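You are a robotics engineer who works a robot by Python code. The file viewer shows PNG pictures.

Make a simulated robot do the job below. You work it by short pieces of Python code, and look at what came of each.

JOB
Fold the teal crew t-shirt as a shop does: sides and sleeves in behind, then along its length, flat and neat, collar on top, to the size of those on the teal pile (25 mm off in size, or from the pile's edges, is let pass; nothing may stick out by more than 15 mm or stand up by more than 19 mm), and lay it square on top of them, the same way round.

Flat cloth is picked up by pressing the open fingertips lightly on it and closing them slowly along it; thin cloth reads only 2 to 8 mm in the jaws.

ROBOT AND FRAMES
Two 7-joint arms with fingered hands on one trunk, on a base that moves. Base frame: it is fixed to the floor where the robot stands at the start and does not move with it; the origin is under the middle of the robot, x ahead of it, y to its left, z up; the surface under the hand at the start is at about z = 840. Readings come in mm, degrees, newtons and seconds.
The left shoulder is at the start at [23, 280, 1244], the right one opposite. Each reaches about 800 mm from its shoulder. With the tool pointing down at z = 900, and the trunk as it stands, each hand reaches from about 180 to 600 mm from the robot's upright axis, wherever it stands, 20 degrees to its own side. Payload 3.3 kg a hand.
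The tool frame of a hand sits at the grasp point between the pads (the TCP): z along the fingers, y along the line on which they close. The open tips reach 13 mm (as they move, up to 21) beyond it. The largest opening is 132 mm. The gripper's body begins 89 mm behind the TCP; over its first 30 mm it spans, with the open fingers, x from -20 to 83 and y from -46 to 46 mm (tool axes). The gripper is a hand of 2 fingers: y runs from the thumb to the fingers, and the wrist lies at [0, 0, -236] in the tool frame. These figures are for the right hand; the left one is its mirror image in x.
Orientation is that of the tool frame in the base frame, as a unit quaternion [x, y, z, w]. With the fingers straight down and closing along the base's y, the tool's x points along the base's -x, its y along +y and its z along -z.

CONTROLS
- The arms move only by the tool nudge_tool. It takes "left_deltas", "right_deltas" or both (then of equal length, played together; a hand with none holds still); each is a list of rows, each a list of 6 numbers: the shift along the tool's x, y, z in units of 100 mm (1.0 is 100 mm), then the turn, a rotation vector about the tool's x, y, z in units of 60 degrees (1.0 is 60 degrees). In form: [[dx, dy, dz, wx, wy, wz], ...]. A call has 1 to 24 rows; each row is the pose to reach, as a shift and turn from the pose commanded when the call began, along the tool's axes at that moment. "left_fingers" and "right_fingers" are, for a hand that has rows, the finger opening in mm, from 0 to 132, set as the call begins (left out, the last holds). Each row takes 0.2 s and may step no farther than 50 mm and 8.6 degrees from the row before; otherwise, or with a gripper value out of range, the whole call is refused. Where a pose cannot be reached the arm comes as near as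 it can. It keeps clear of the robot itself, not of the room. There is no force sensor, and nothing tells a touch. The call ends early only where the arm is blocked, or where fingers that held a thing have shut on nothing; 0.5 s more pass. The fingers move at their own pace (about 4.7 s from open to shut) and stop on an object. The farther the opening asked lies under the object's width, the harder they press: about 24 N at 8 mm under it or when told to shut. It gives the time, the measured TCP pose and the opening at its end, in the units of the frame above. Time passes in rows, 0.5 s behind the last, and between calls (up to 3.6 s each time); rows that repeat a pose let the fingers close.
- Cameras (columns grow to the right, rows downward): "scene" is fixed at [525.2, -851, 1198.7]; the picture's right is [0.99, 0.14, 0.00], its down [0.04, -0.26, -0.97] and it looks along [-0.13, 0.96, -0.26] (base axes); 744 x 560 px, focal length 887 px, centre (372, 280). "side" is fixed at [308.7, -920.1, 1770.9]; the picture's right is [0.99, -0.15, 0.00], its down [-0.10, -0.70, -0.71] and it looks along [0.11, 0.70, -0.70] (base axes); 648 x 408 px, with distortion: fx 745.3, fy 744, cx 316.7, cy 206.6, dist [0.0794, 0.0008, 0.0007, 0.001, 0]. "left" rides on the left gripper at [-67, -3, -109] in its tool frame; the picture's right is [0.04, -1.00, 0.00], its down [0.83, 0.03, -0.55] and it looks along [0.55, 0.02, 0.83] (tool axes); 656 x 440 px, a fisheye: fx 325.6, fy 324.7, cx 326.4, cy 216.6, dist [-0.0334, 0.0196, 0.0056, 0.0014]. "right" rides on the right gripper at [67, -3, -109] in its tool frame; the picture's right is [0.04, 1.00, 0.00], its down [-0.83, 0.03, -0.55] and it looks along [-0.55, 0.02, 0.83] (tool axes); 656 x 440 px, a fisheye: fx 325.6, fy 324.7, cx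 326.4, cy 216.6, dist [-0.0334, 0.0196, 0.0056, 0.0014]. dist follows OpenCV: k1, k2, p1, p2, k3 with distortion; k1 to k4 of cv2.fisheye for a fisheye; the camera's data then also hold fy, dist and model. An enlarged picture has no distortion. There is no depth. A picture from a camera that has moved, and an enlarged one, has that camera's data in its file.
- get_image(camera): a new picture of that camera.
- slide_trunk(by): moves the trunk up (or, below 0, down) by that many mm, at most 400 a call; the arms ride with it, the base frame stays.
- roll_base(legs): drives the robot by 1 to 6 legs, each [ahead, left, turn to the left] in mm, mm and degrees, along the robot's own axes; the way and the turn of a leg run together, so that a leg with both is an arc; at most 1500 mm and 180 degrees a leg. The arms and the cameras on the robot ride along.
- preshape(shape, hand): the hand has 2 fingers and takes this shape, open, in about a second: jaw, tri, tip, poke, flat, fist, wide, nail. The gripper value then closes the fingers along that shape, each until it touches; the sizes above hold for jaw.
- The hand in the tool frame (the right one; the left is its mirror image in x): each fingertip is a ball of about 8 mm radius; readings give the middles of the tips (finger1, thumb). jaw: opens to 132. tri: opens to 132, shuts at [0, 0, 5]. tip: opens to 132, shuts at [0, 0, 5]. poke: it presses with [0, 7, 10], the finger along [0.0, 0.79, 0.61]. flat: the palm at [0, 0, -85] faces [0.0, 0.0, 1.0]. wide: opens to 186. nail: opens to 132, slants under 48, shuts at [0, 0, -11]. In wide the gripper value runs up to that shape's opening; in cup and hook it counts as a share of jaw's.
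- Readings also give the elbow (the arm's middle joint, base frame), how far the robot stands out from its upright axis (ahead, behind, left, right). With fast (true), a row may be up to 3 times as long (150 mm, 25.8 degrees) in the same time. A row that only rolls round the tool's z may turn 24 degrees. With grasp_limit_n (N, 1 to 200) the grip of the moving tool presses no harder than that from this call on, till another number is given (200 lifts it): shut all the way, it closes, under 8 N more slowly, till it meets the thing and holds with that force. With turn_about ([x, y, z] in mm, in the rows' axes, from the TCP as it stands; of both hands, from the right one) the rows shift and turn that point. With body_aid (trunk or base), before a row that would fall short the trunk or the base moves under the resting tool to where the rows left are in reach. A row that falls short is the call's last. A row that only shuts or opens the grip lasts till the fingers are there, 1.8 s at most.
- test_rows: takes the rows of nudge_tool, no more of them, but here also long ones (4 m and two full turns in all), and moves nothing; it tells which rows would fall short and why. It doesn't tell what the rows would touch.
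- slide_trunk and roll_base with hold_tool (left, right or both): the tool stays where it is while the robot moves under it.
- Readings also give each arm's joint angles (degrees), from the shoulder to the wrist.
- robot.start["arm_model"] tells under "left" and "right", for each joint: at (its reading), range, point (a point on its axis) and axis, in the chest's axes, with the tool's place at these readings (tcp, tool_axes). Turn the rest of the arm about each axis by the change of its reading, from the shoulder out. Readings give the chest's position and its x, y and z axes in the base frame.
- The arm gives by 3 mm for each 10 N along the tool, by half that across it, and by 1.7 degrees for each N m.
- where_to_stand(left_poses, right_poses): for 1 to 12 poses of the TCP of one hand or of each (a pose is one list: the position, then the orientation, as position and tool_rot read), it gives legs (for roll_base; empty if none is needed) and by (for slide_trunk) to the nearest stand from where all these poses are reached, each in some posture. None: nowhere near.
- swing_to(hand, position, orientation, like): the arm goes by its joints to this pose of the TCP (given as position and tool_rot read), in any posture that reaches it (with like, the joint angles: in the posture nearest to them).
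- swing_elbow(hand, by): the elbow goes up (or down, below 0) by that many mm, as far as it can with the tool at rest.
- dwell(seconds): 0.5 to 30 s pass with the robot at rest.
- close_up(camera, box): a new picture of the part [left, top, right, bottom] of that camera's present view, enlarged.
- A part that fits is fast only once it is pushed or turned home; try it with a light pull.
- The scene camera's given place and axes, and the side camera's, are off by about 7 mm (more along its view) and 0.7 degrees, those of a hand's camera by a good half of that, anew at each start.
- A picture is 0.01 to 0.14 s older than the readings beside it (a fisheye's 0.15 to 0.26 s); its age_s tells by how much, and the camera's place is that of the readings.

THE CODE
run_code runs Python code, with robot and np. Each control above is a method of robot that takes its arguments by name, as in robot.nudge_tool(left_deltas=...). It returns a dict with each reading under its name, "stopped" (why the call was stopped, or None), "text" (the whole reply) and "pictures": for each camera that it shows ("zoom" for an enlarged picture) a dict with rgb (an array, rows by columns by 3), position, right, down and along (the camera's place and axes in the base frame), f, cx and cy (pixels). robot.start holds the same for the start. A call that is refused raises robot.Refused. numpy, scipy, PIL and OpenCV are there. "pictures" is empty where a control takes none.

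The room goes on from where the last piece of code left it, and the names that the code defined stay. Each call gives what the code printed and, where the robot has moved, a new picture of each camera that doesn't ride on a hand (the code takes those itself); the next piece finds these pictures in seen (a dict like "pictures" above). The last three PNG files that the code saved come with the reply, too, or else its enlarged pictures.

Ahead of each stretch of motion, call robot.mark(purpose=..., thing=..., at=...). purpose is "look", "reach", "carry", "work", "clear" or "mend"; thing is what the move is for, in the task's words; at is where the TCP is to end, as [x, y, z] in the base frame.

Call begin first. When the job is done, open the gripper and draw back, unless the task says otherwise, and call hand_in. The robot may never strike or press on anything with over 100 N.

Request:
begin()

```text
The code runs in /workdir/runs/start0.
clock: 0.0
left_position: [283.3, 24.6, 1113.0]
left_tool_rot: [0.0, 1.0, 0.001, -0.001]
left_finger_gap: 132.0
left_shape: jaw
left_fingertips: [[0.2, 73.9, 5.0], [-0.8, -75.3, 5.3]]
left_joint angles: [134.4, -2.8, -97.4, 102.2, -69.4, 40.1, -70.4]
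left_elbow: [235.0, 238.0, 1440.0]
right_position: [412.0, -389.0, 1071.1]
right_tool_rot: [0.0, 1.0, 0.001, -0.001]
right_finger_gap: 132.0
right_shape: jaw
right_fingertips: [[-0.1, 74.6, 5.1], [0.4, -74.7, 5.5]]
right_joint angles: [130.9, -12.7, 123.8, 93.6, 64.2, 37.3, 102.3]
right_elbow: [255.0, -239.0, 1418.0]
trunk travel left (down, up): [-525.0, 236.0]
robot x, y, heading: [3.2, 2.9, -0.0]
stands out: [460.0, 280.0, 330.0, 470.0]
chest position: [7.6, -1.3, 1243.1]
chest axes: [[0.9998, 0.0, -0.0182], [0.0, 1.0, 0.0011], [0.0182, -0.0011, 0.9998]]
at 0 s; pictures: scene, side
```

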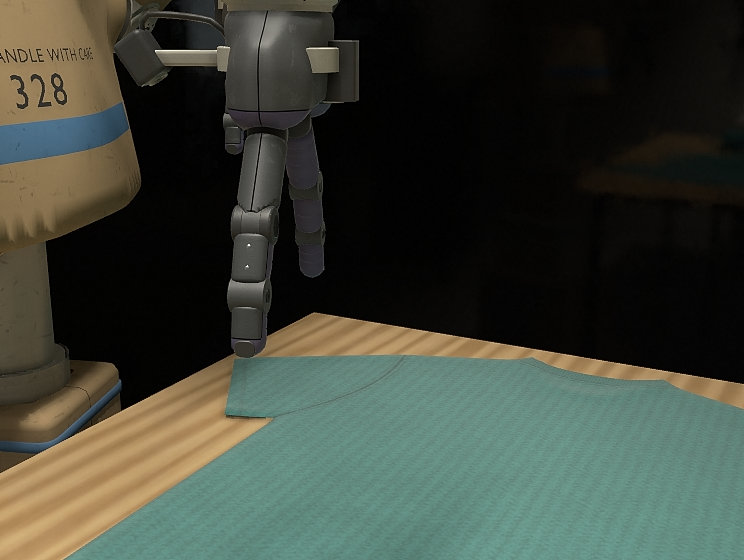

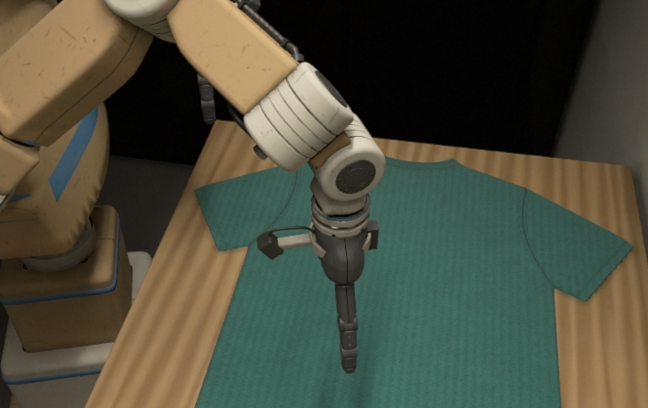

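```python
from PIL import Image
import json
print(robot.start.keys())
print(robot.start['arm_model'])
pics={}
for c in ['left','right','scene','side']:
    r=robot.get_image(camera=c)
    p=r['pictures'][c]; pics[c]=p
    print(c,{k:v for k,v in p.items() if k!='rgb'})
    if c in('left','right'): Image.fromarray(p['rgb']).resize((1312,880),Image.LANCZOS).save(c+'.png')
print(r['text'])
```

```text
dict_keys(['stopped', 'text', 'clock', 'left_position', 'left_tool_rot', 'left_finger_gap', 'left_shape', 'left_fingertips', 'left_joint angles', 'left_elbow', 'right_position', 'right_tool_rot', 'right_finger_gap', 'right_shape', 'right_fingertips', 'right_joint angles', 'right_elbow', 'trunk travel left (down, up)', 'robot x, y, heading', 'stands out', 'chest position', 'chest axes', 'pictures', 'arm_model'])
{'left': {'at': [134.37, -2.81, -97.41, 102.21, -69.39, 40.14, -70.36], 'range': [[-66.0, 170.0], [-23.0, 147.0], [-147.0, 147.0], [2.0, 144.0], [-84.0, 84.0], [-115.0, 115.0], [-172.0, 172.0]], 'point': [[15.5, 215.5, 0.7], [15.5, 281.5, 0.6], [77.7, 277.3, 61.9], [224.3, 239.5, 201.2], [225.3, 42.5, 166.4], [269.4, 27.1, 113.1], [270.4, 27.1, 58.1]], 'axis': [[0.0, -1.0, 0.0011], [-0.7019, 0.0008, 0.7123], [-0.7114, 0.0482, -0.7011], [0.7005, 0.1281, -0.702], [-0.7072, 0.2566, -0.6589], [0.3362, 0.9418, 0.0059], [-0.0196, 0.0007, 0.9998]], 'slides': [False, False, False, False, False, False, False], 'tcp': [274.0, 26.9, -123.2], 'tool_axes': [[-0.9998, 0.0002, -0.0196], [0.0002, 1.0, -0.0007], [0.0196, -0.0007, -0.9998]]}, 'right': {'at': [130.92, -12.68, 123.79, 93.56, 64.2, 37.31, 102.28], 'range': [[-66.0, 170.0], [-23.0, 147.0], [-147.0, 147.0], [2.0, 144.0], [-84.0, 84.0], [-115.0, 115.0], [-172.0, 172.0]], 'point': [[15.5, -212.8, 1.1], [15.5, -278.9, 1.2], [79.7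, -259.7, 57.2], [243.8, -237.7, 179.5], [355.8, -396.0, 130.4], [398.9, -386.8, 74.9], [400.0, -386.8, 19.9]], 'axis': [[0.0, -1.0, 0.0011], [0.6577, -0.0008, -0.7533], [0.7349, 0.2202, 0.6414], [0.4546, 0.5418, -0.7069], [0.7647, 0.1695, 0.6217], [-0.2132, 0.977, -0.004], [0.0201, 0.0003, -0.9998]], 'slides': [False, False, False, False, False, False, False], 'tcp': [403.6, -386.7, -161.4], 'tool_axes': [[-0.9998, -0.0006, -0.0201], [-0.0006, 1.0, 0.0002], [0.0201, 0.0003, -0.9998]]}}
left {'position': array([ 349.9,   23. , 1221. ]), 'right': array([-0.0412, -0.9992, -0.0014]), 'down': array([-0.8321,  0.0335,  0.5536]), 'along': array([-0.5531,  0.024 , -0.8328]), 'f': 325.6, 'cx': 326.4, 'cy': 216.6, 'fy': 324.7, 'dist': array([-0.0334,  0.0196,  0.0056,  0.0014]), 'model': 'fisheye', 'age_s': 0.232}
right {'position': array([ 345.3, -392.7, 1179.9]), 'right': array([-0.0414,  0.9991,  0.0024]), 'down': array([0.8328, 0.0331, 0.5526]), 'along': array([ 0.552 ,  0.0249, -0.8335]), 'f': 325.6, 'cx': 326.4, 'cy': 216.6, 'fy': 324.7, 'dist': array([-0.0334,  0.0196,  0.0056,  0.0014]), 'model': 'fisheye', 'age_s': 0.188}
scene {'position': array([ 525.2, -851. , 1198.7]), 'right': array([0.9903, 0.1389, 0.    ]), 'down': array([ 0.0358, -0.2555, -0.9661]), 'along': array([-0.1342,  0.9568, -0.258 ]), 'f': 886.7, 'cx': 372.0, 'cy': 280.0, 'age_s': 0.057}
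side {'position': array([ 308.7, -920.1, 1770.9]), 'right': array([ 0.9888, -0.149 ,  0.    ]), 'down': array([-0.105 , -0.697 , -0.7094]), 'along': array([ 0.1057,  0.7014, -0.7048]), 'f': 745.3, 'cx': 316.7, 'cy': 206.6, 'fy': 744.0, 'dist': array([0.0794, 0.0008, 0.0007, 0.001 , 0.    ]), 'model': 'radial', 'age_s': 0.064}
taken
at 0 s; pictures: left.png, right.png
```

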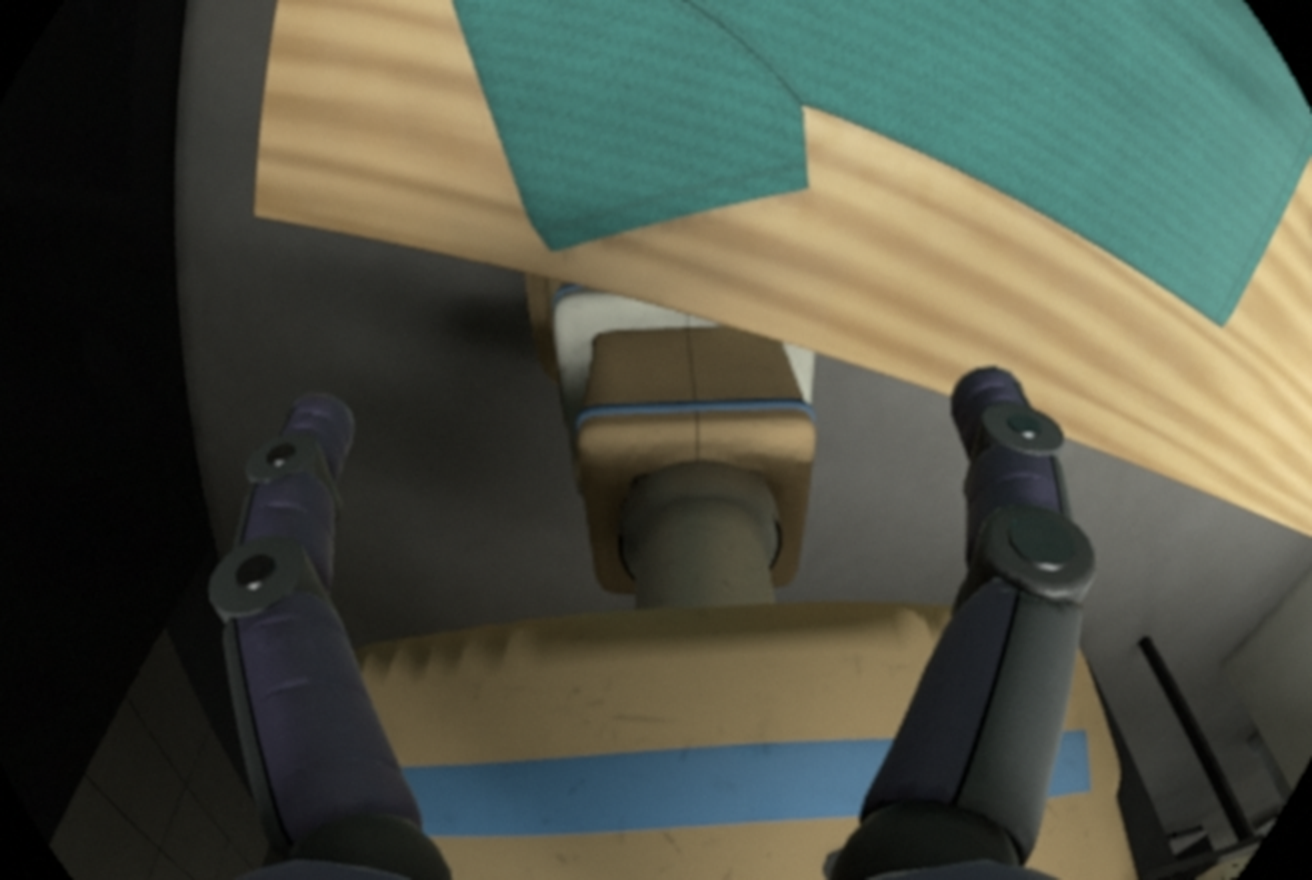

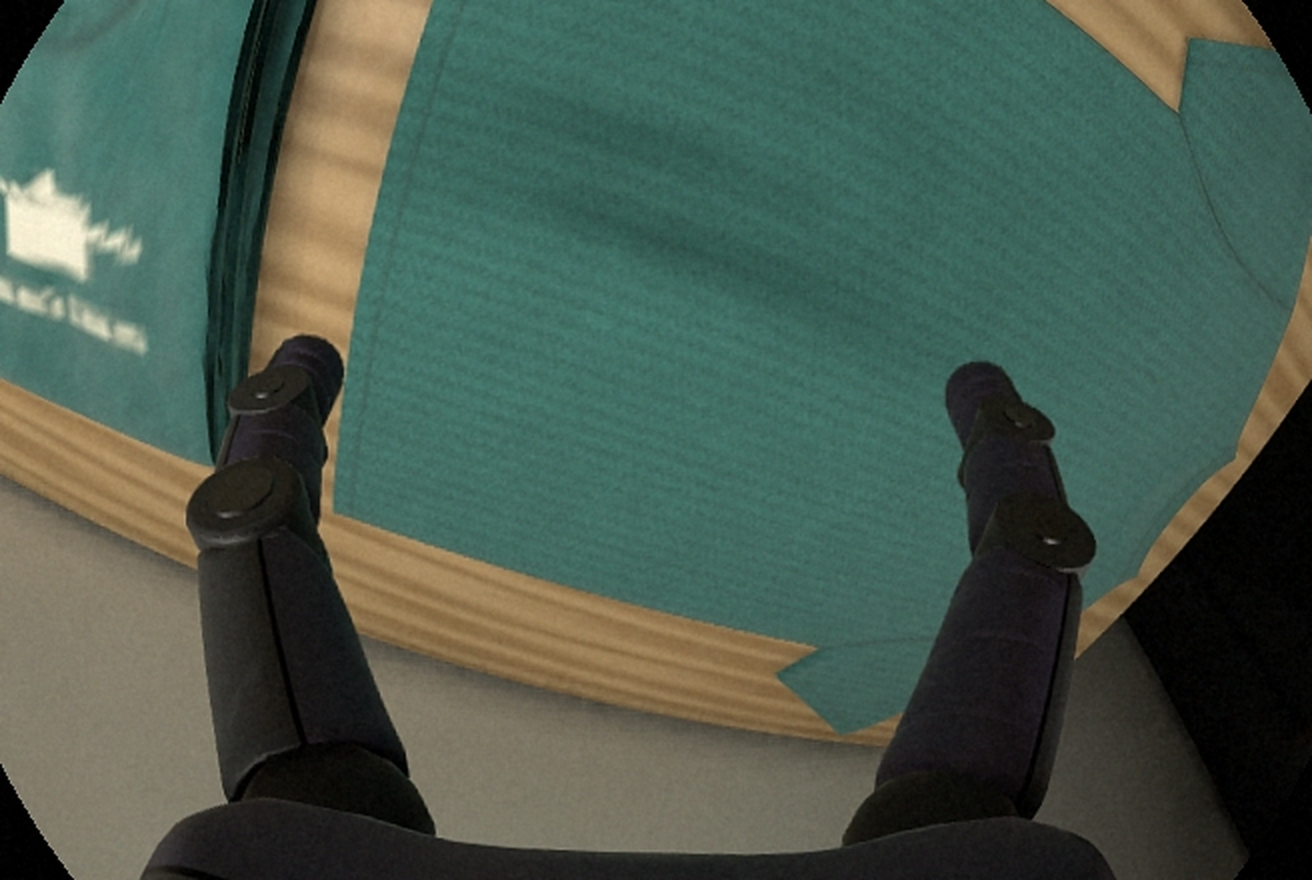

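```python
import cv2
from PIL import ImageDraw
def proj(p,P):
    P=np.asarray(P,float); d=P-np.asarray(p['position'])
    x=d@np.asarray(p['right']); y=d@np.asarray(p['down']); z=d@np.asarray(p['along'])
    fx=p['f']; fy=p.get('fy',fx); m=p.get('model')
    if m=='fisheye':
        r=np.hypot(x,y); th=np.arctan2(r,z); k=p['dist']
        td=th*(1+k[0]*th**2+k[1]*th**4+k[2]*th**6+k[3]*th**8)
        s=td/np.maximum(r,1e-9); u=x*s; v=y*s; ok=th<1.25
    else:
        zz=np.where(z>1,z,1); u=x/zz; v=y/zz; ok=z>1
        if m=='radial':
            k1,k2,p1,p2,k3=p['dist']; r2=u*u+v*v; g=1+k1*r2+k2*r2**2+k3*r2**3
            u,v=u*g+2*p1*u*v+p2*(r2+2*u*u), v*g+p1*(r2+2*v*v)+2*p2*u*v
    return np.stack([fx*u+p['cx'],fy*v+p['cy']],-1),ok
def ray(p,uv):
    fx=p['f']; fy=p.get('fy',fx); m=p.get('model')
    K=np.array([[fx,0,p['cx']],[0,fy,p['cy']],[0,0,1.]]); a=np.array(uv,float).reshape(1,1,2)
    if m=='fisheye':
        u=(uv[0]-p['cx'])/fx; v=(uv[1]-p['cy'])/fy; td=np.hypot(u,v); th=td; k=p['dist']
        for _ in range(30): th=td/(1+k[0]*th**2+k[1]*th**4+k[2]*th**6+k[3]*th**8)
        l=np.array([np.sin(th)*u/td,np.sin(th)*v/td,np.cos(th)])
    elif m=='radial':
        u,v=cv2.undistortPoints(a,K,np.array(p['dist'],float)).ravel(); l=np.array([u,v,1.])
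    else: l=np.array([(uv[0]-p['cx'])/fx,(uv[1]-p['cy'])/fy,1.])
    d=l[0]*np.asarray(p['right'])+l[1]*np.asarray(p['down'])+l[2]*np.asarray(p['along'])
    return d/np.linalg.norm(d)
def onz(p,uv,z=840):
    d=ray(p,uv); o=np.asarray(p['position']); return o+d*(z-o[2])/d[2]
def top(p,z=840,xr=(50,1050),yr=(-950,400),s=1.0,grid=True,gain=1.0):
    # image: up=+x, left=+y
    xs=np.arange(xr[1],xr[0],-1/s); ys=np.arange(yr[1],yr[0],-1/s)
    X,Y=np.meshgrid(xs,ys,indexing='ij'); P=np.stack([X,Y,np.full_like(X,z)],-1)
    uv,ok=proj(p,P); uv[~ok]=-10
    im=cv2.remap(p['rgb'],uv[...,0].astype('f4'),uv[...,1].astype('f4'),cv2.INTER_CUBIC)
    im=np.clip(im.astype(float)*gain,0,255).astype('u1')
    I=Image.fromarray(im); D=ImageDraw.Draw(I,'RGBA')
    if grid:
        st=100 if s<1.6 else 50
        for x in range(-2000,2000,st):
            if xr[0]<x<xr[1]: D.line([(0,(xr[1]-x)*s),(I.width,(xr[1]-x)*s)],fill=(255,255,255,70)); D.text((2,(xr[1]-x)*s),str(x),fill=(255,255,0,255))
            if yr[0]<x<yr[1]: D.line([((yr[1]-x)*s,0),((yr[1]-x)*s,I.height)],fill=(255,255,255,70)); D.text(((yr[1]-x)*s+2,2),str(x),fill=(255,255,0,255))
    return I
for c in ['left','right','side']: top(pics[c]).save('t_'+c+'.png')
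```

```text
at 0 s; pictures: t_left.png, t_right.png, t_side.png
```

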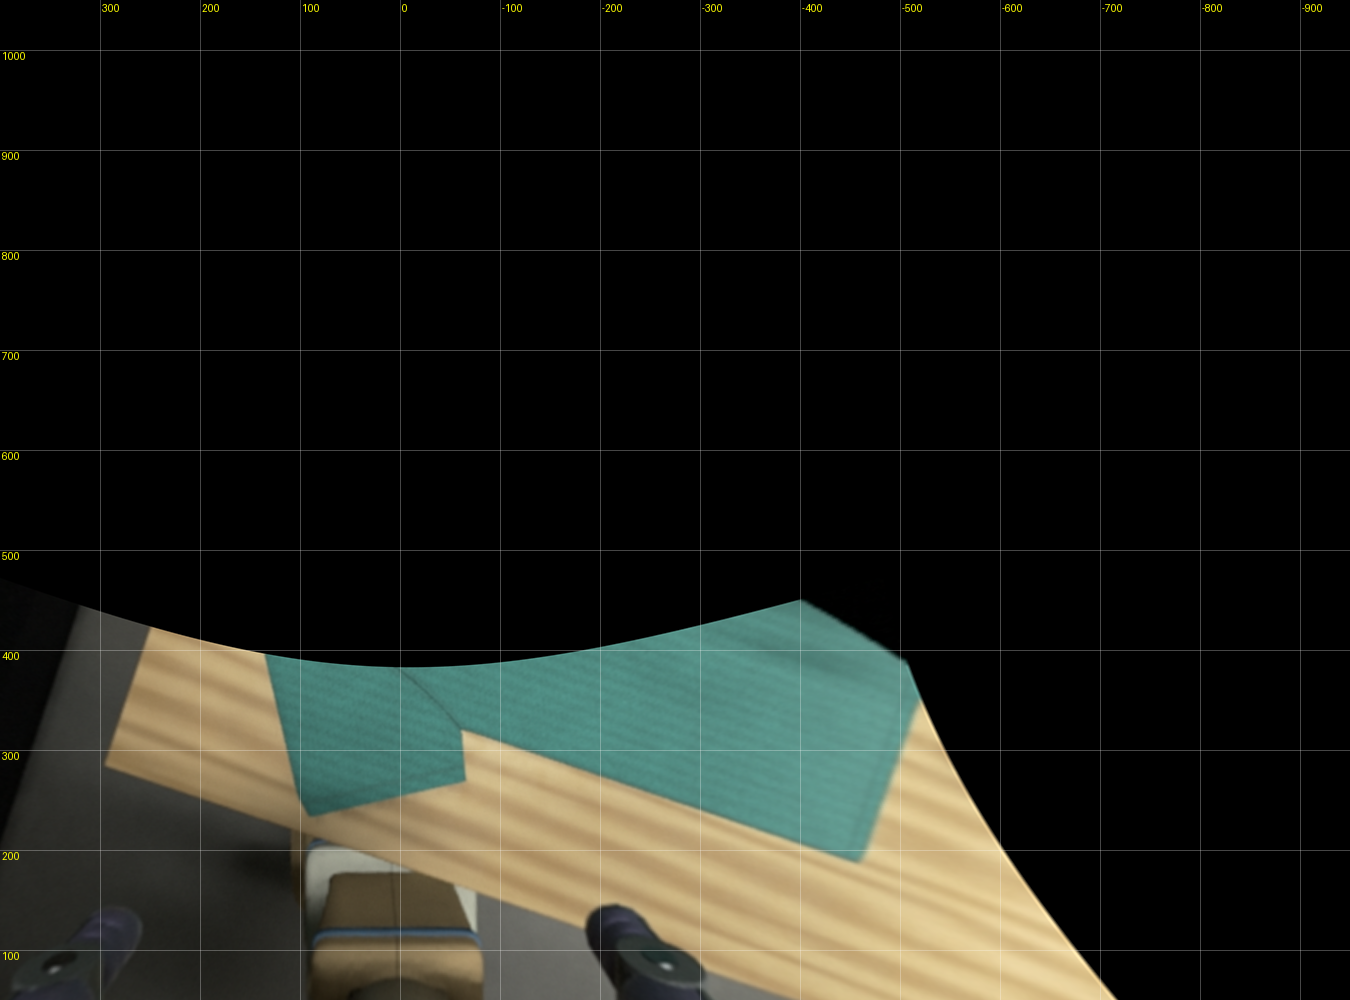

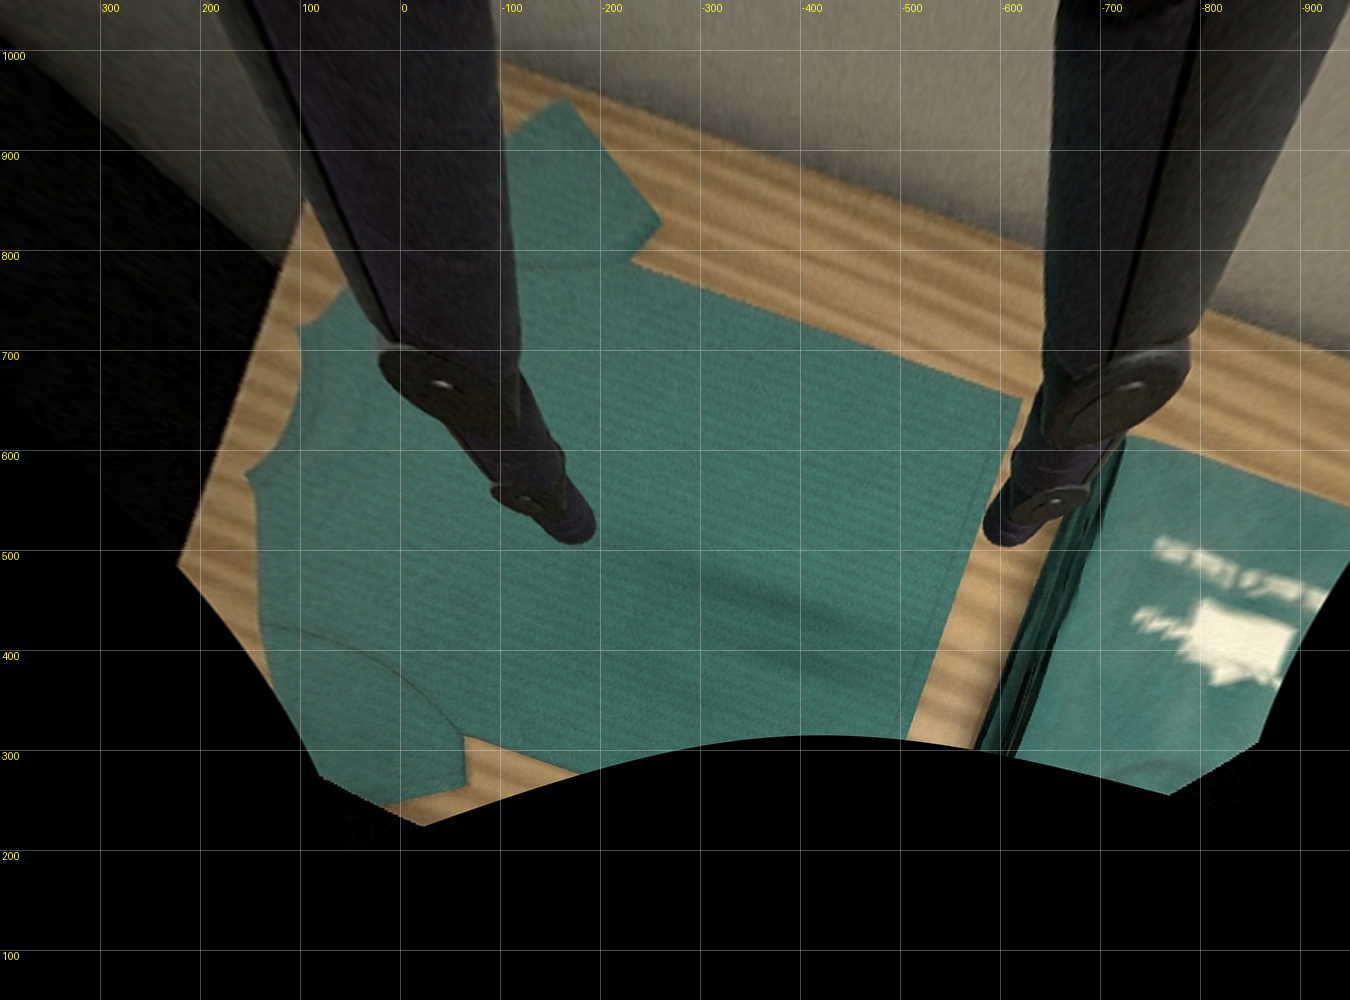

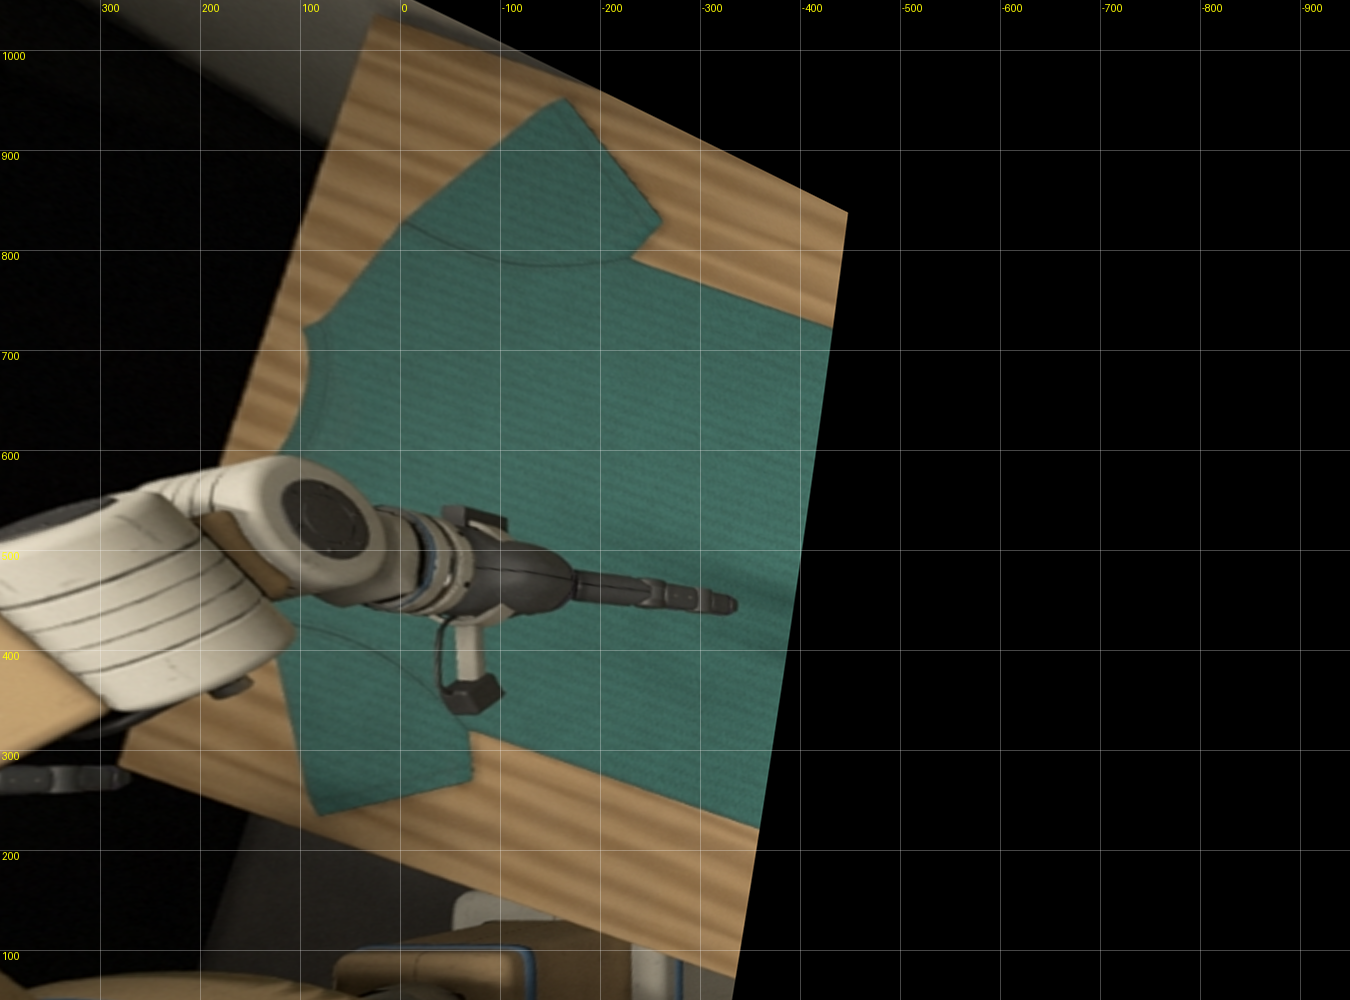

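```python
a=robot.close_up(camera='scene',box=[500,320,700,440])['pictures']['zoom']
b=robot.close_up(camera='scene',box=[200,340,360,450])['pictures']['zoom']
c=robot.close_up(camera='right',box=[0,0,240,270])['pictures']['zoom']
for n,p in zip('abc',(a,b,c)):
    Image.fromarray(p['rgb']).save(n+'.png'); print(p['rgb'].shape,{k:v for k,v in p.items() if k!='rgb'})
```

```text
(560, 744, 3) {'position': array([ 525.2, -851. , 1198.7]), 'right': array([0.9903, 0.1389, 0.    ]), 'down': array([ 0.0358, -0.2555, -0.9661]), 'along': array([-0.1342,  0.9568, -0.258 ]), 'f': 3298.5, 'cx': -476.2, 'cy': -92.0, 'age_s': 0.057}
(560, 744, 3) {'position': array([ 525.2, -851. , 1198.7]), 'right': array([0.9903, 0.1389, 0.    ]), 'down': array([ 0.0358, -0.2555, -0.9661]), 'along': array([-0.1342,  0.9568, -0.258 ]), 'f': 4123.1, 'cx': 799.8, 'cy': -254.8, 'age_s': 0.057}
(656, 656, 3) {'position': array([ 345.3, -392.7, 1179.9]), 'right': array([-0.0414,  0.9991,  0.0024]), 'down': array([0.8328, 0.0331, 0.5526]), 'along': array([ 0.552 ,  0.0249, -0.8335]), 'f': 272.3, 'cx': 583.8, 'cy': 583.8, 'age_s': 0.188}
at 0 s; pictures: a.png, b.png, c.png
```

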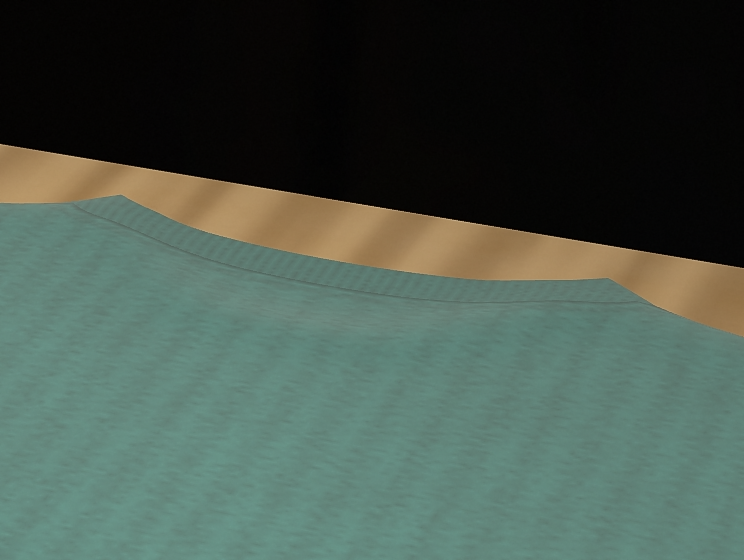

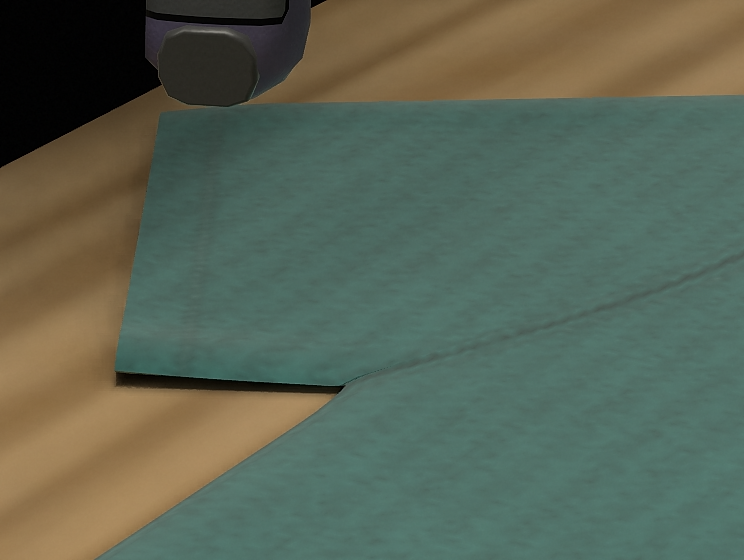

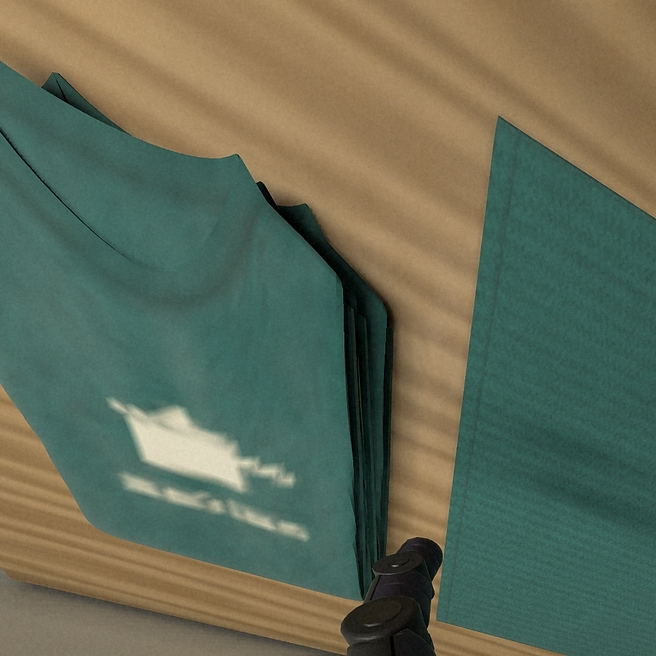

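```python
TH=np.radians(-18.6)
U=np.array([np.cos(TH),np.sin(TH),0]); V=np.array([-np.sin(TH),np.cos(TH),0]); Z=np.array([0,0,1.])
def B(u,v,z): return u*U+v*V+z*Z
def T(P): P=np.asarray(P,float); return np.array([P@U,P@V,P[2]])
def topT(p,z=840,ur=(100,1050),vr=(-950,450),s=1.0,grid=True,gain=1.0,st=None):
    us=np.arange(ur[1],ur[0],-1/s); vs=np.arange(vr[1],vr[0],-1/s)
    X,Y=np.meshgrid(us,vs,indexing='ij'); P=X[...,None]*U+Y[...,None]*V+z*Z
    uv,ok=proj(p,P); uv[~ok]=-10
    im=cv2.remap(p['rgb'],uv[...,0].astype('f4'),uv[...,1].astype('f4'),cv2.INTER_CUBIC)
    im=np.clip(im.astype(float)*gain,0,255).astype('u1')
    I=Image.fromarray(im); D=ImageDraw.Draw(I,'RGBA')
    if grid:
        st=st or (100 if s<1.4 else 50)
        for x in range(-2000,2000,st):
            if ur[0]<x<ur[1]: D.line([(0,(ur[1]-x)*s),(I.width,(ur[1]-x)*s)],fill=(255,255,255,60)); D.text((2,(ur[1]-x)*s),str(x),fill=(255,255,0,255))
            if vr[0]<x<vr[1]: D.line([((vr[1]-x)*s,0),((vr[1]-x)*s,I.height)],fill=(255,255,255,60)); D.text(((vr[1]-x)*s+2,2),str(x),fill=(255,255,0,255))
    return I
pile0=c
d=robot.close_up(camera='right',box=[0,0,130,250])['pictures']['zoom']
print(d['rgb'].shape,d['f'],d['cx'],d['cy'])
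Image.fromarray(d['rgb']).save('a.png')
topT(pile0,z=840,ur=(250,950),vr=(-950,-300),s=1.6).save('b.png')
topT(pics['right'],z=840).save('c.png')
```

```text
(656, 656, 3) 284.2 609.2 609.2
at 0 s; pictures: a.png, b.png, c.png
```

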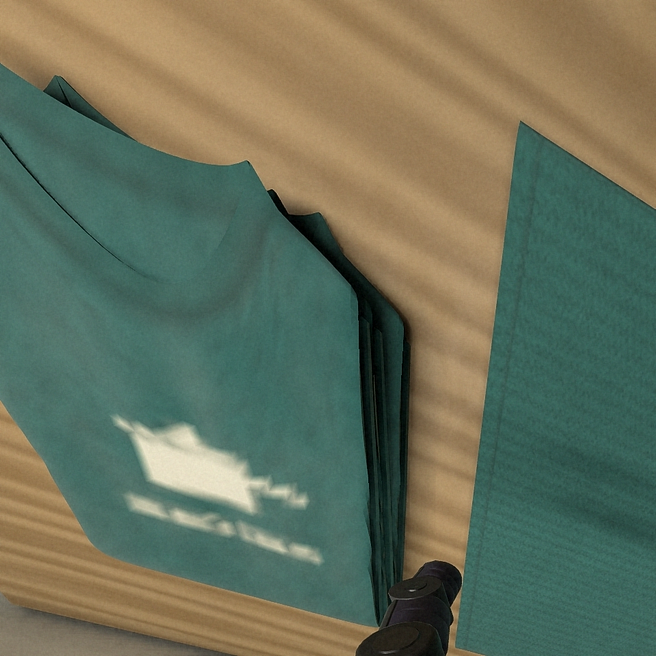

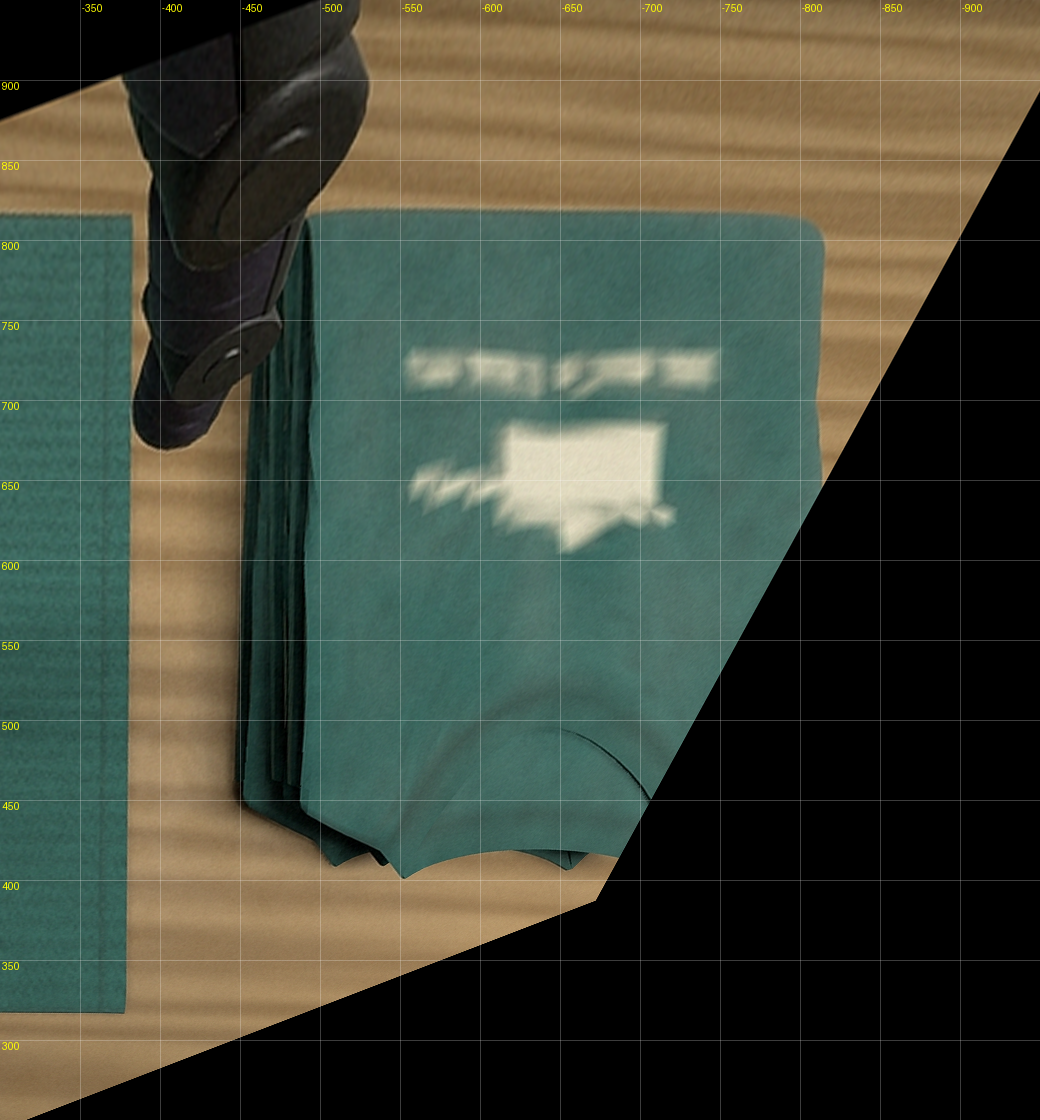

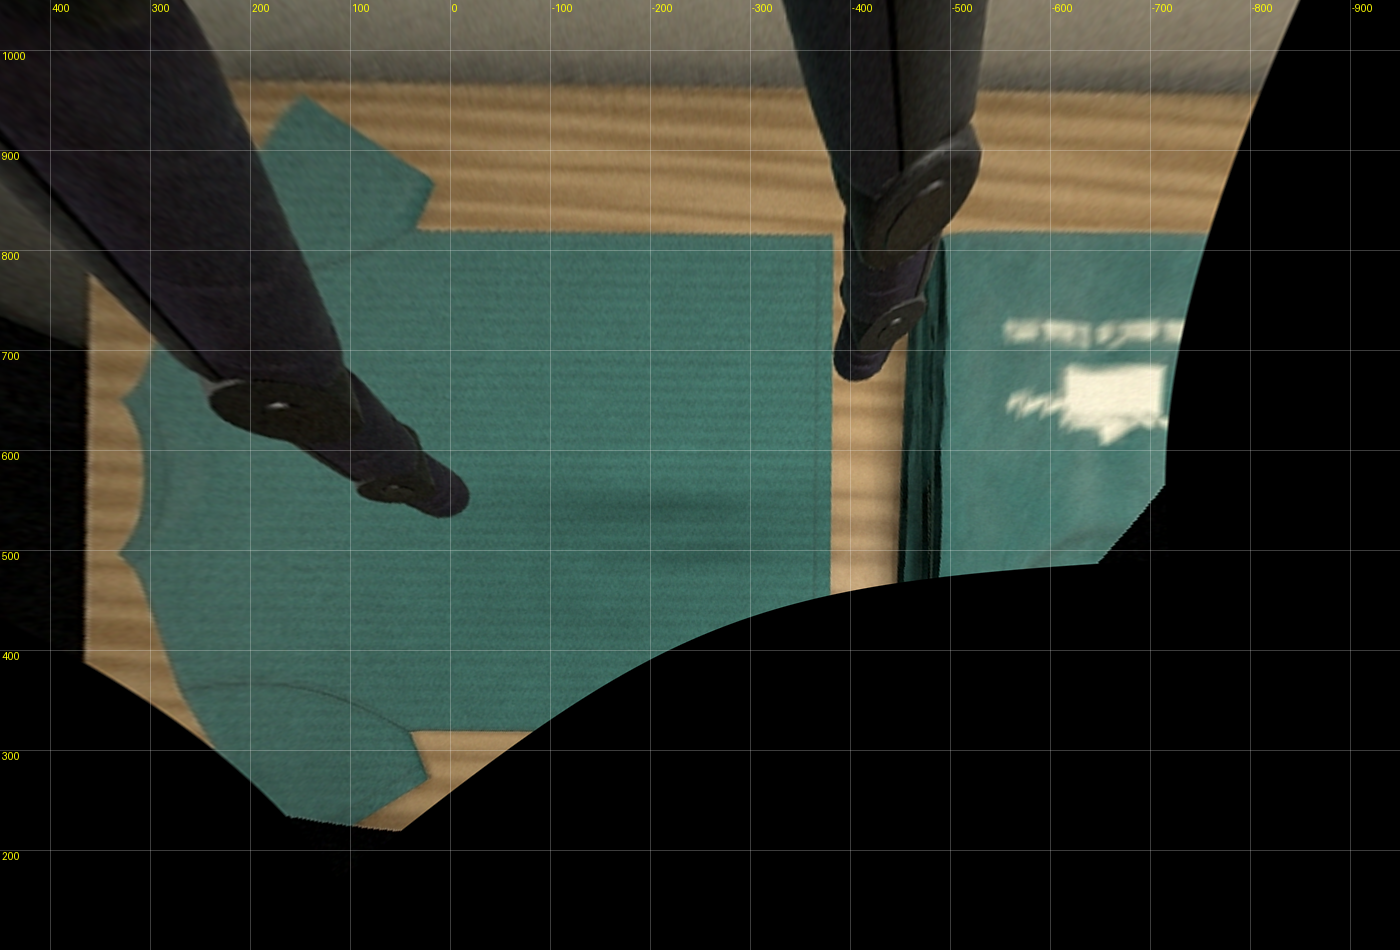

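```python
def tri(*obs):
    A=np.zeros((3,3)); b=np.zeros(3)
    for p,uv in obs:
        d=ray(p,uv); M=np.eye(3)-np.outer(d,d); A+=M; b+=M@np.asarray(p['position'])
    X=np.linalg.solve(A,b)
    return X.round(1),[round(float(np.linalg.norm(np.cross(X-np.asarray(p['position']),ray(p,uv)))),1) for p,uv in obs]
L,R,SC,SI=pics['left'],pics['right'],pics['scene'],pics['side']
print('table corner',tri((L,(127.5,107.5)),(SC,(315,312.5)),(SI,(217,120))))
print('armpit',tri((L,(401.5,52.5)),(SC,(272,418)),(SI,(247.5,246))))
print('sleeve low',tri((L,(404,94)),(SC,(225,414.5)),(SI,(218,249))))
print('sleeve tip',tri((L,(276.5,125)),(SI,(194.5,190))))
print('far armpit',tri((R,(409,324)),(SI,(554,288))))
print('box FL',tri((L,(291,207)),(SC,(120,385)),(SI,(118,215))))
print('box FR',tri((L,(406,205)),(SI,(115,288))))
print('chest low L',tri((L,(180,325)),(SC,(140,195))))
a=robot.close_up(camera='side',box=[0,100,260,408])['pictures']['zoom']
b=robot.close_up(camera='left',box=[230,100,450,320])['pictures']['zoom']
Image.fromarray(a['rgb']).save('a.png');Image.fromarray(b['rgb']).save('b.png')
```

```text
table corner (array([286.1, 290.9, 839. ]), [3.9, 2.6, 6.1])
armpit (array([318.3, -64. , 839.1]), [2.9, 4.2, 3.5])
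sleeve low (array([269.2, -66.7, 841.7]), [1.3, 2.5, 2.8])
sleeve tip (array([233.7,  90.1, 833. ]), [1.8, 1.8])
far armpit (array([ 794.2, -227.7,  836.9]), [0.4, 0.4])
box FL (array([ 91.7,  85.3, 801.5]), [2.9, 4.0, 5.9])
box FR (array([ 91.3, -90. , 799.4]), [4.3, 4.3])
chest low L (array([  81.7,  198.1, 1018.3]), [4.4, 4.4])
at 0 s; pictures: a.png, b.png
```

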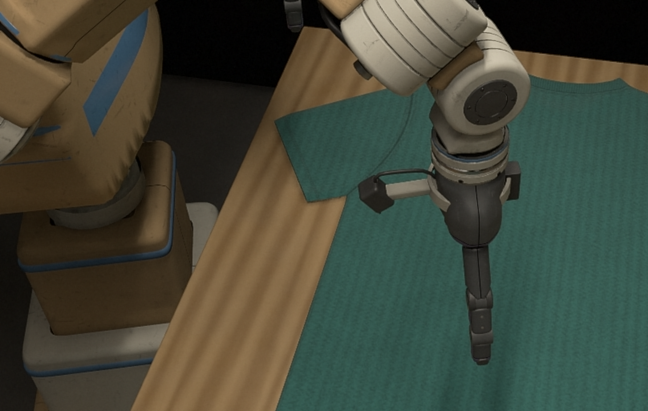

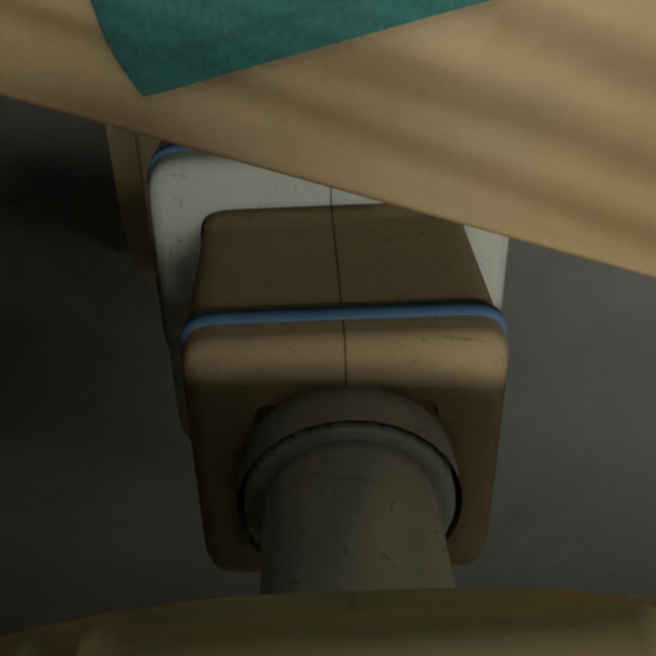

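```python
from scipy.spatial.transform import Rotation as Rot, Slerp
from scipy.optimize import least_squares
AM=robot.start['arm_model']
def fk(h,q):
    m=AM[h]; Rm=np.eye(3); t=np.zeros(3); pts=[]
    for i in range(7):
        p=np.array(m['point'][i]); a=np.array(m['axis'][i]); a=a/np.linalg.norm(a)
        pts.append(Rm@p+t)
        Ri=Rot.from_rotvec(a*np.radians(q[i]-m['at'][i])).as_matrix()
        t=Rm@(p-Ri@p)+t; Rm=Rm@Ri
    return Rm@np.array(m['tcp'])+t, Rm@np.array(m['tool_axes']).T, pts
for h in ('left','right'):
    ds=[]
    for e in (2,10,20,30,60,120,135,144):
        q=list(AM[h]['at']); q[3]=e; _,_,p=fk(h,q); ds.append(round(np.linalg.norm(p[5]-p[1])))
    print(h,ds)
RT=np.stack([U,V,Z],1)  # table->base
def ori(psi,tilt=0,tdir=0):
    """table frame. psi: yaw (0 = closing along v); tilt: fingers lean toward azimuth tdir (0 = +u)"""
    R0=Rot.from_euler('z',psi,degrees=True)*Rot.from_quat([0,1,0,0])
    ax=np.array([np.sin(np.radians(tdir)),-np.cos(np.radians(tdir)),0])
    return Rot.from_rotvec(ax*np.radians(tilt))*R0
print(ori(0,30).as_matrix()[:,2])
def ik(h,p,Rt,stand,q0=None,dz=0):
    u0,v0,hd=stand; Rh=Rot.from_euler('z',hd,degrees=True)
    Rc=Rh*Rot.from_matrix(np.array(robot.start['chest axes']).T)
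    c=np.array([u0,v0,1243.1+dz])+Rh.apply([4.4,-4.2,0])
    pl=Rc.inv().apply(np.array(p,float)-c); Rl=(Rc.inv()*Rt).as_matrix()
    rg=np.array(AM[h]['range']); q0=np.clip(np.array(q0 if q0 is not None else AM[h]['at'],float),rg[:,0]+1.1,rg[:,1]-1.1)
    def f(q):
        a,Rm,_=fk(h,q); return np.r_[a-pl,200*Rot.from_matrix(Rm@Rl.T).as_rotvec(),0.01*(q-q0)]
    s=least_squares(f,q0,bounds=(rg[:,0]+1,rg[:,1]-1))
    return s.x, np.linalg.norm(s.fun[:6])
def scan(h,poses,stand,dz=0,q=None):
    for p,Rt in poses:
        q,e=ik(h,p,Rt,stand,q,dz); print(h,np.round(p),q.round(),'err %.1f'%e)
    return q
st=(-150,-180,0)
scan('left',[((215,152,900),ori(90)),((215,152,850),ori(90)),((100,152,900),ori(90)),((10,152,930),ori(90)),((100,152,1010),ori(90)),((200,152,1040),ori(90)),((330,152,990),ori(90))],st)
scan('right',[((335,-360,900),ori(90)),((335,-360,850),ori(90)),((110,-360,880),ori(90)),((200,-360,930),ori(90)),((270,-360,905),ori(90))],st)
st=(55,-120,0)
scan('left',[((330,152,990),ori(90)),((420,152,865),ori(90,15,180)),((700,140,850),ori(0,40)),((480,140,1050),ori(0,20)),((250,140,870),ori(0,0))],st,dz=-40)
scan('right',[((270,-360,905),ori(90)),((300,-360,860),ori(90,15,180)),((575,-365,850),ori(0,20)),((380,-365,860),ori(0,30))],st,dz=-40)
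topT(pics['left'],z=0,ur=(-1300,600),vr=(-1400,1000),s=0.5,gain=2).save('a.png')
```

```text
left [519, 521, 521, 516, 479, 319, 265, 232]
right [525, 527, 526, 521, 484, 320, 266, 232]
[ 0.5        0.        -0.8660254]
left [215 152 900] [ 106.   45. -124.  106.  -65.    4.  -31.] err 0.0
left [215 152 850] [  99.   43. -126.  102.  -59.   -0.  -33.] err 0.0
left [100 152 900] [ 110.   56. -127.  137.  -67.   -8.  -15.] err 0.0
left [ 10 152 930] [ 127.   59. -146.  143.  -61.    2.  -17.] err 44.2
left [ 100  152 1010] [ 144.   53. -137.  143.  -66.   16.  -10.] err 0.0
left [ 200  152 1040] [ 139.   41. -137.  115.  -65.   26.  -25.] err 0.0
left [330 152 990] [ 120.   22. -145.   73.  -54.   37.  -39.] err 0.0
right [ 335 -360  900] [104. -22. 146.  57.  52.  36.  49.] err 8.7
right [ 335 -360  850] [ 97. -22. 146.  54.  46.  33.  47.] err 5.0
right [ 110 -360  880] [112. -22. 146. 134.  59. -13. -10.] err 74.6
right [ 200 -360  930] [119. -22. 146. 101.  59.  20.  22.] err 66.5
right [ 270 -360  905] [108. -22. 146.  71.  57.  32.  42.] err 40.0
left [330 152 990] [ 129.   44. -114.  137.  -73.   21.    1.] err 0.0
left [420 152 865] [ 107.   24. -131.   88.  -63.   29.  -29.] err 0.0
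left [700 140 850] [  97.   13. -146.   63.  -21.   -8. -117.] err 0.0
left [ 480  140 1050] [ 148.   26. -142.  118.  -47.   15.  -98.] err 0.0
left [250 140 870] [ 120.   25. -146.  143.  -42.   -8.  -81.] err 22.3
right [ 270 -360  905] [129. -22. 146. 143.  48.   2. -11.] err 45.2
right [ 300 -360  860] [117. -22. 146. 121.  51.  17.   6.] err 39.9
right [ 575 -365  850] [108. -22. 146.  83.  36.   4. 116.] err 13.9
right [ 380 -365  860] [106. -22. 146. 143.  66. -54.  62.] err 26.2
at 0 s; pictures: a.png
```

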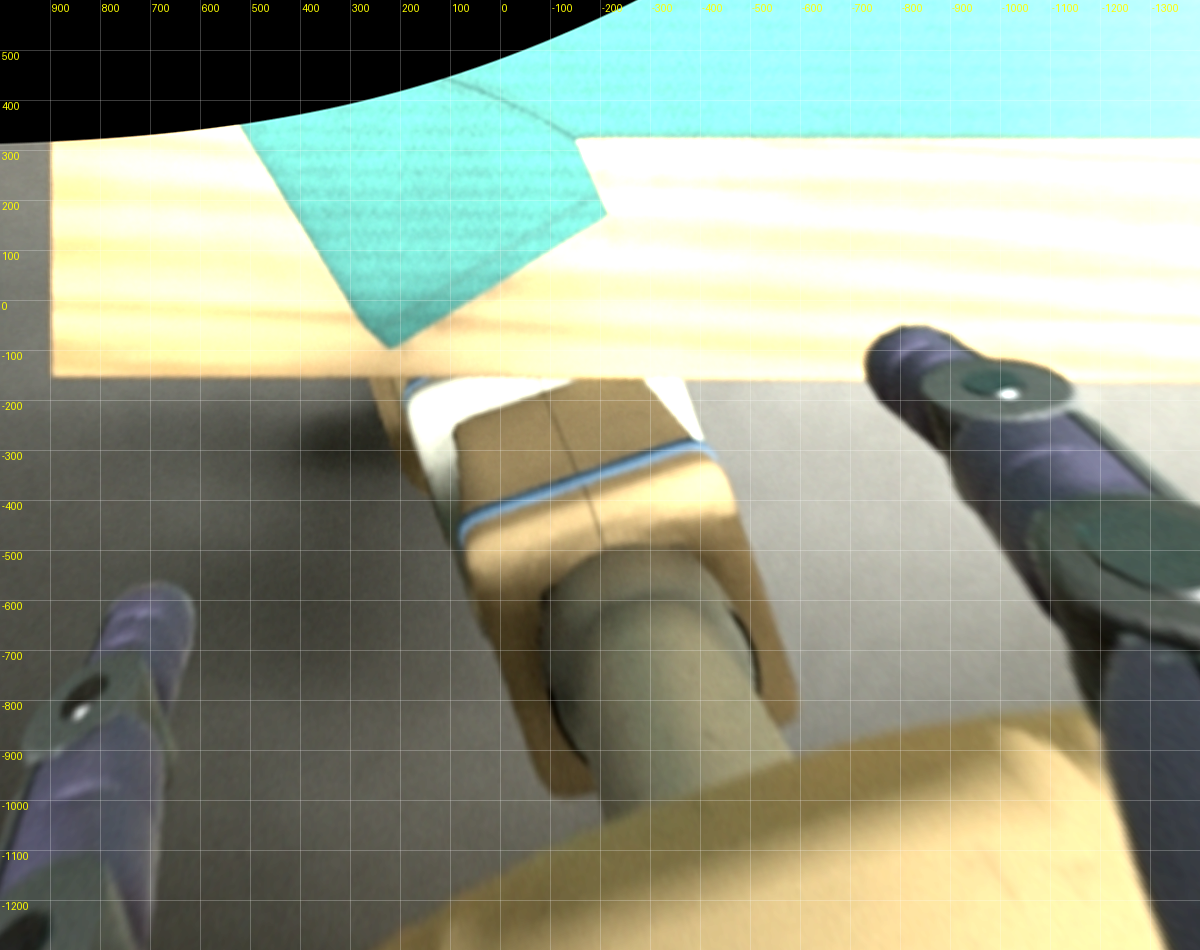

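```python
RTr=Rot.from_matrix(RT)
state=dict(robot.start)
def poseT(h,s=None):
    s=s or state
    return T(s[h+'_position']), RTr.inv()*Rot.from_quat(s[h+'_tool_rot'])
def standT(s=None):
    s=s or state; x,y,hd=s['robot x, y, heading']; t=T([x,y,0]); return np.array([t[0],t[1],hd-np.degrees(TH)])
def row(p0,R0,p,Rt):
    return list(R0.inv().apply(np.array(p,float)-p0)/100)+list((R0.inv()*Rt).as_rotvec(degrees=True)/60)
def restand(pose,frm,to):
    Ra=Rot.from_euler('z',to[2]-frm[2],degrees=True)
    return Ra.apply(np.array(pose[0],float)-[frm[0],frm[1],0])+[to[0],to[1],0], Ra*pose[1]
def test(h,poses,stand=None,dz=0):
    p0,R0=poseT(h)
    if stand is not None: poses=[restand(x,stand,standT()) for x in poses]
    r=robot.test_rows(**{h+'_deltas':[row(p0,R0,np.array(p,float)-[0,0,dz],Rt) for p,Rt in poses]})
    print(h,r['text']); return r
print(standT(),poseT('left')[0],poseT('right')[0])
st=(-150,-130,0)
r=test('left',[((215,152,900),ori(90)),((215,152,850),ori(90)),((100,152,900),ori(90)),((30,152,930),ori(90)),((100,152,1010),ori(90)),((200,152,1040),ori(90)),((330,152,990),ori(90))],st)
r=test('right',[((335,-360,900),ori(90)),((335,-360,850),ori(90)),((110,-360,880),ori(90)),((200,-360,930),ori(90)),((270,-360,905),ori(90))],st)
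print({k:v for k,v in r.items() if k!='text'})
rng=np.random.default_rng(0)
def iks(h,p,Rt,stand,dz=0,n=12):
    rg=np.array(AM[h]['range']); out=[]
    for i in range(n):
        q,e=ik(h,p,Rt,stand,rng.uniform(rg[:,0],rg[:,1])*0.8,dz)
        if e<1: out.append(q.round())
    return out
for q in iks('right',(200,-360,930),ori(90),st): print(q, fk('right',q)[2][3].round())
```

```text
[ 2.10787692  3.76919818 18.6       ] [ 260.65639155  113.67627521 1113.        ] [ 514.55575624 -237.27067606 1071.1       ]
left left hand would fall short: row 4, 5 (row 4: joint 4 at its end (1 is at the shoulder); short by 56.0 mm and 0.0 degrees; another posture of the arm reaches the last pose; with body_aid the robot looks for a place from which the rows are in reach)
left fingertips at the last pose, as now bent (base frame): [[408.0, 286.0, 986.0], [557.0, 286.0, 986.0]]
right right hand would fall short: row 1, 2, 3, 4, 5 (row 1: the arm would meet the robot's body; short by 78.0 mm and 29.0 degrees; another posture of the arm reaches the last pose; with body_aid the robot looks for a place from which the rows are in reach)
right fingertips at the last pose, as now bent (base frame): [[348.0, -226.0, 901.0], [496.0, -226.0, 902.0]]
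{'stopped': None, 'right hand would fall short': "row 1, 2, 3, 4, 5 (row 1: the arm would meet the robot's body; short by 78.0 mm and 29.0 degrees; another posture of the arm reaches the last pose; with body_aid the robot looks for a place from which the rows are in reach)", 'right fingertips at the last pose, as now bent (base frame)': [[348.0, -226.0, 901.0], [496.0, -226.0, 902.0]], 'pictures': {}}
[ 95.  33. -99. 111. -83.   2. -12.] [ 274. -414.   21.]
[ 95.  33. -99. 111. -83.   2. -12.] [ 274. -414.   21.]
at 0 s; pictures: scene, side
```

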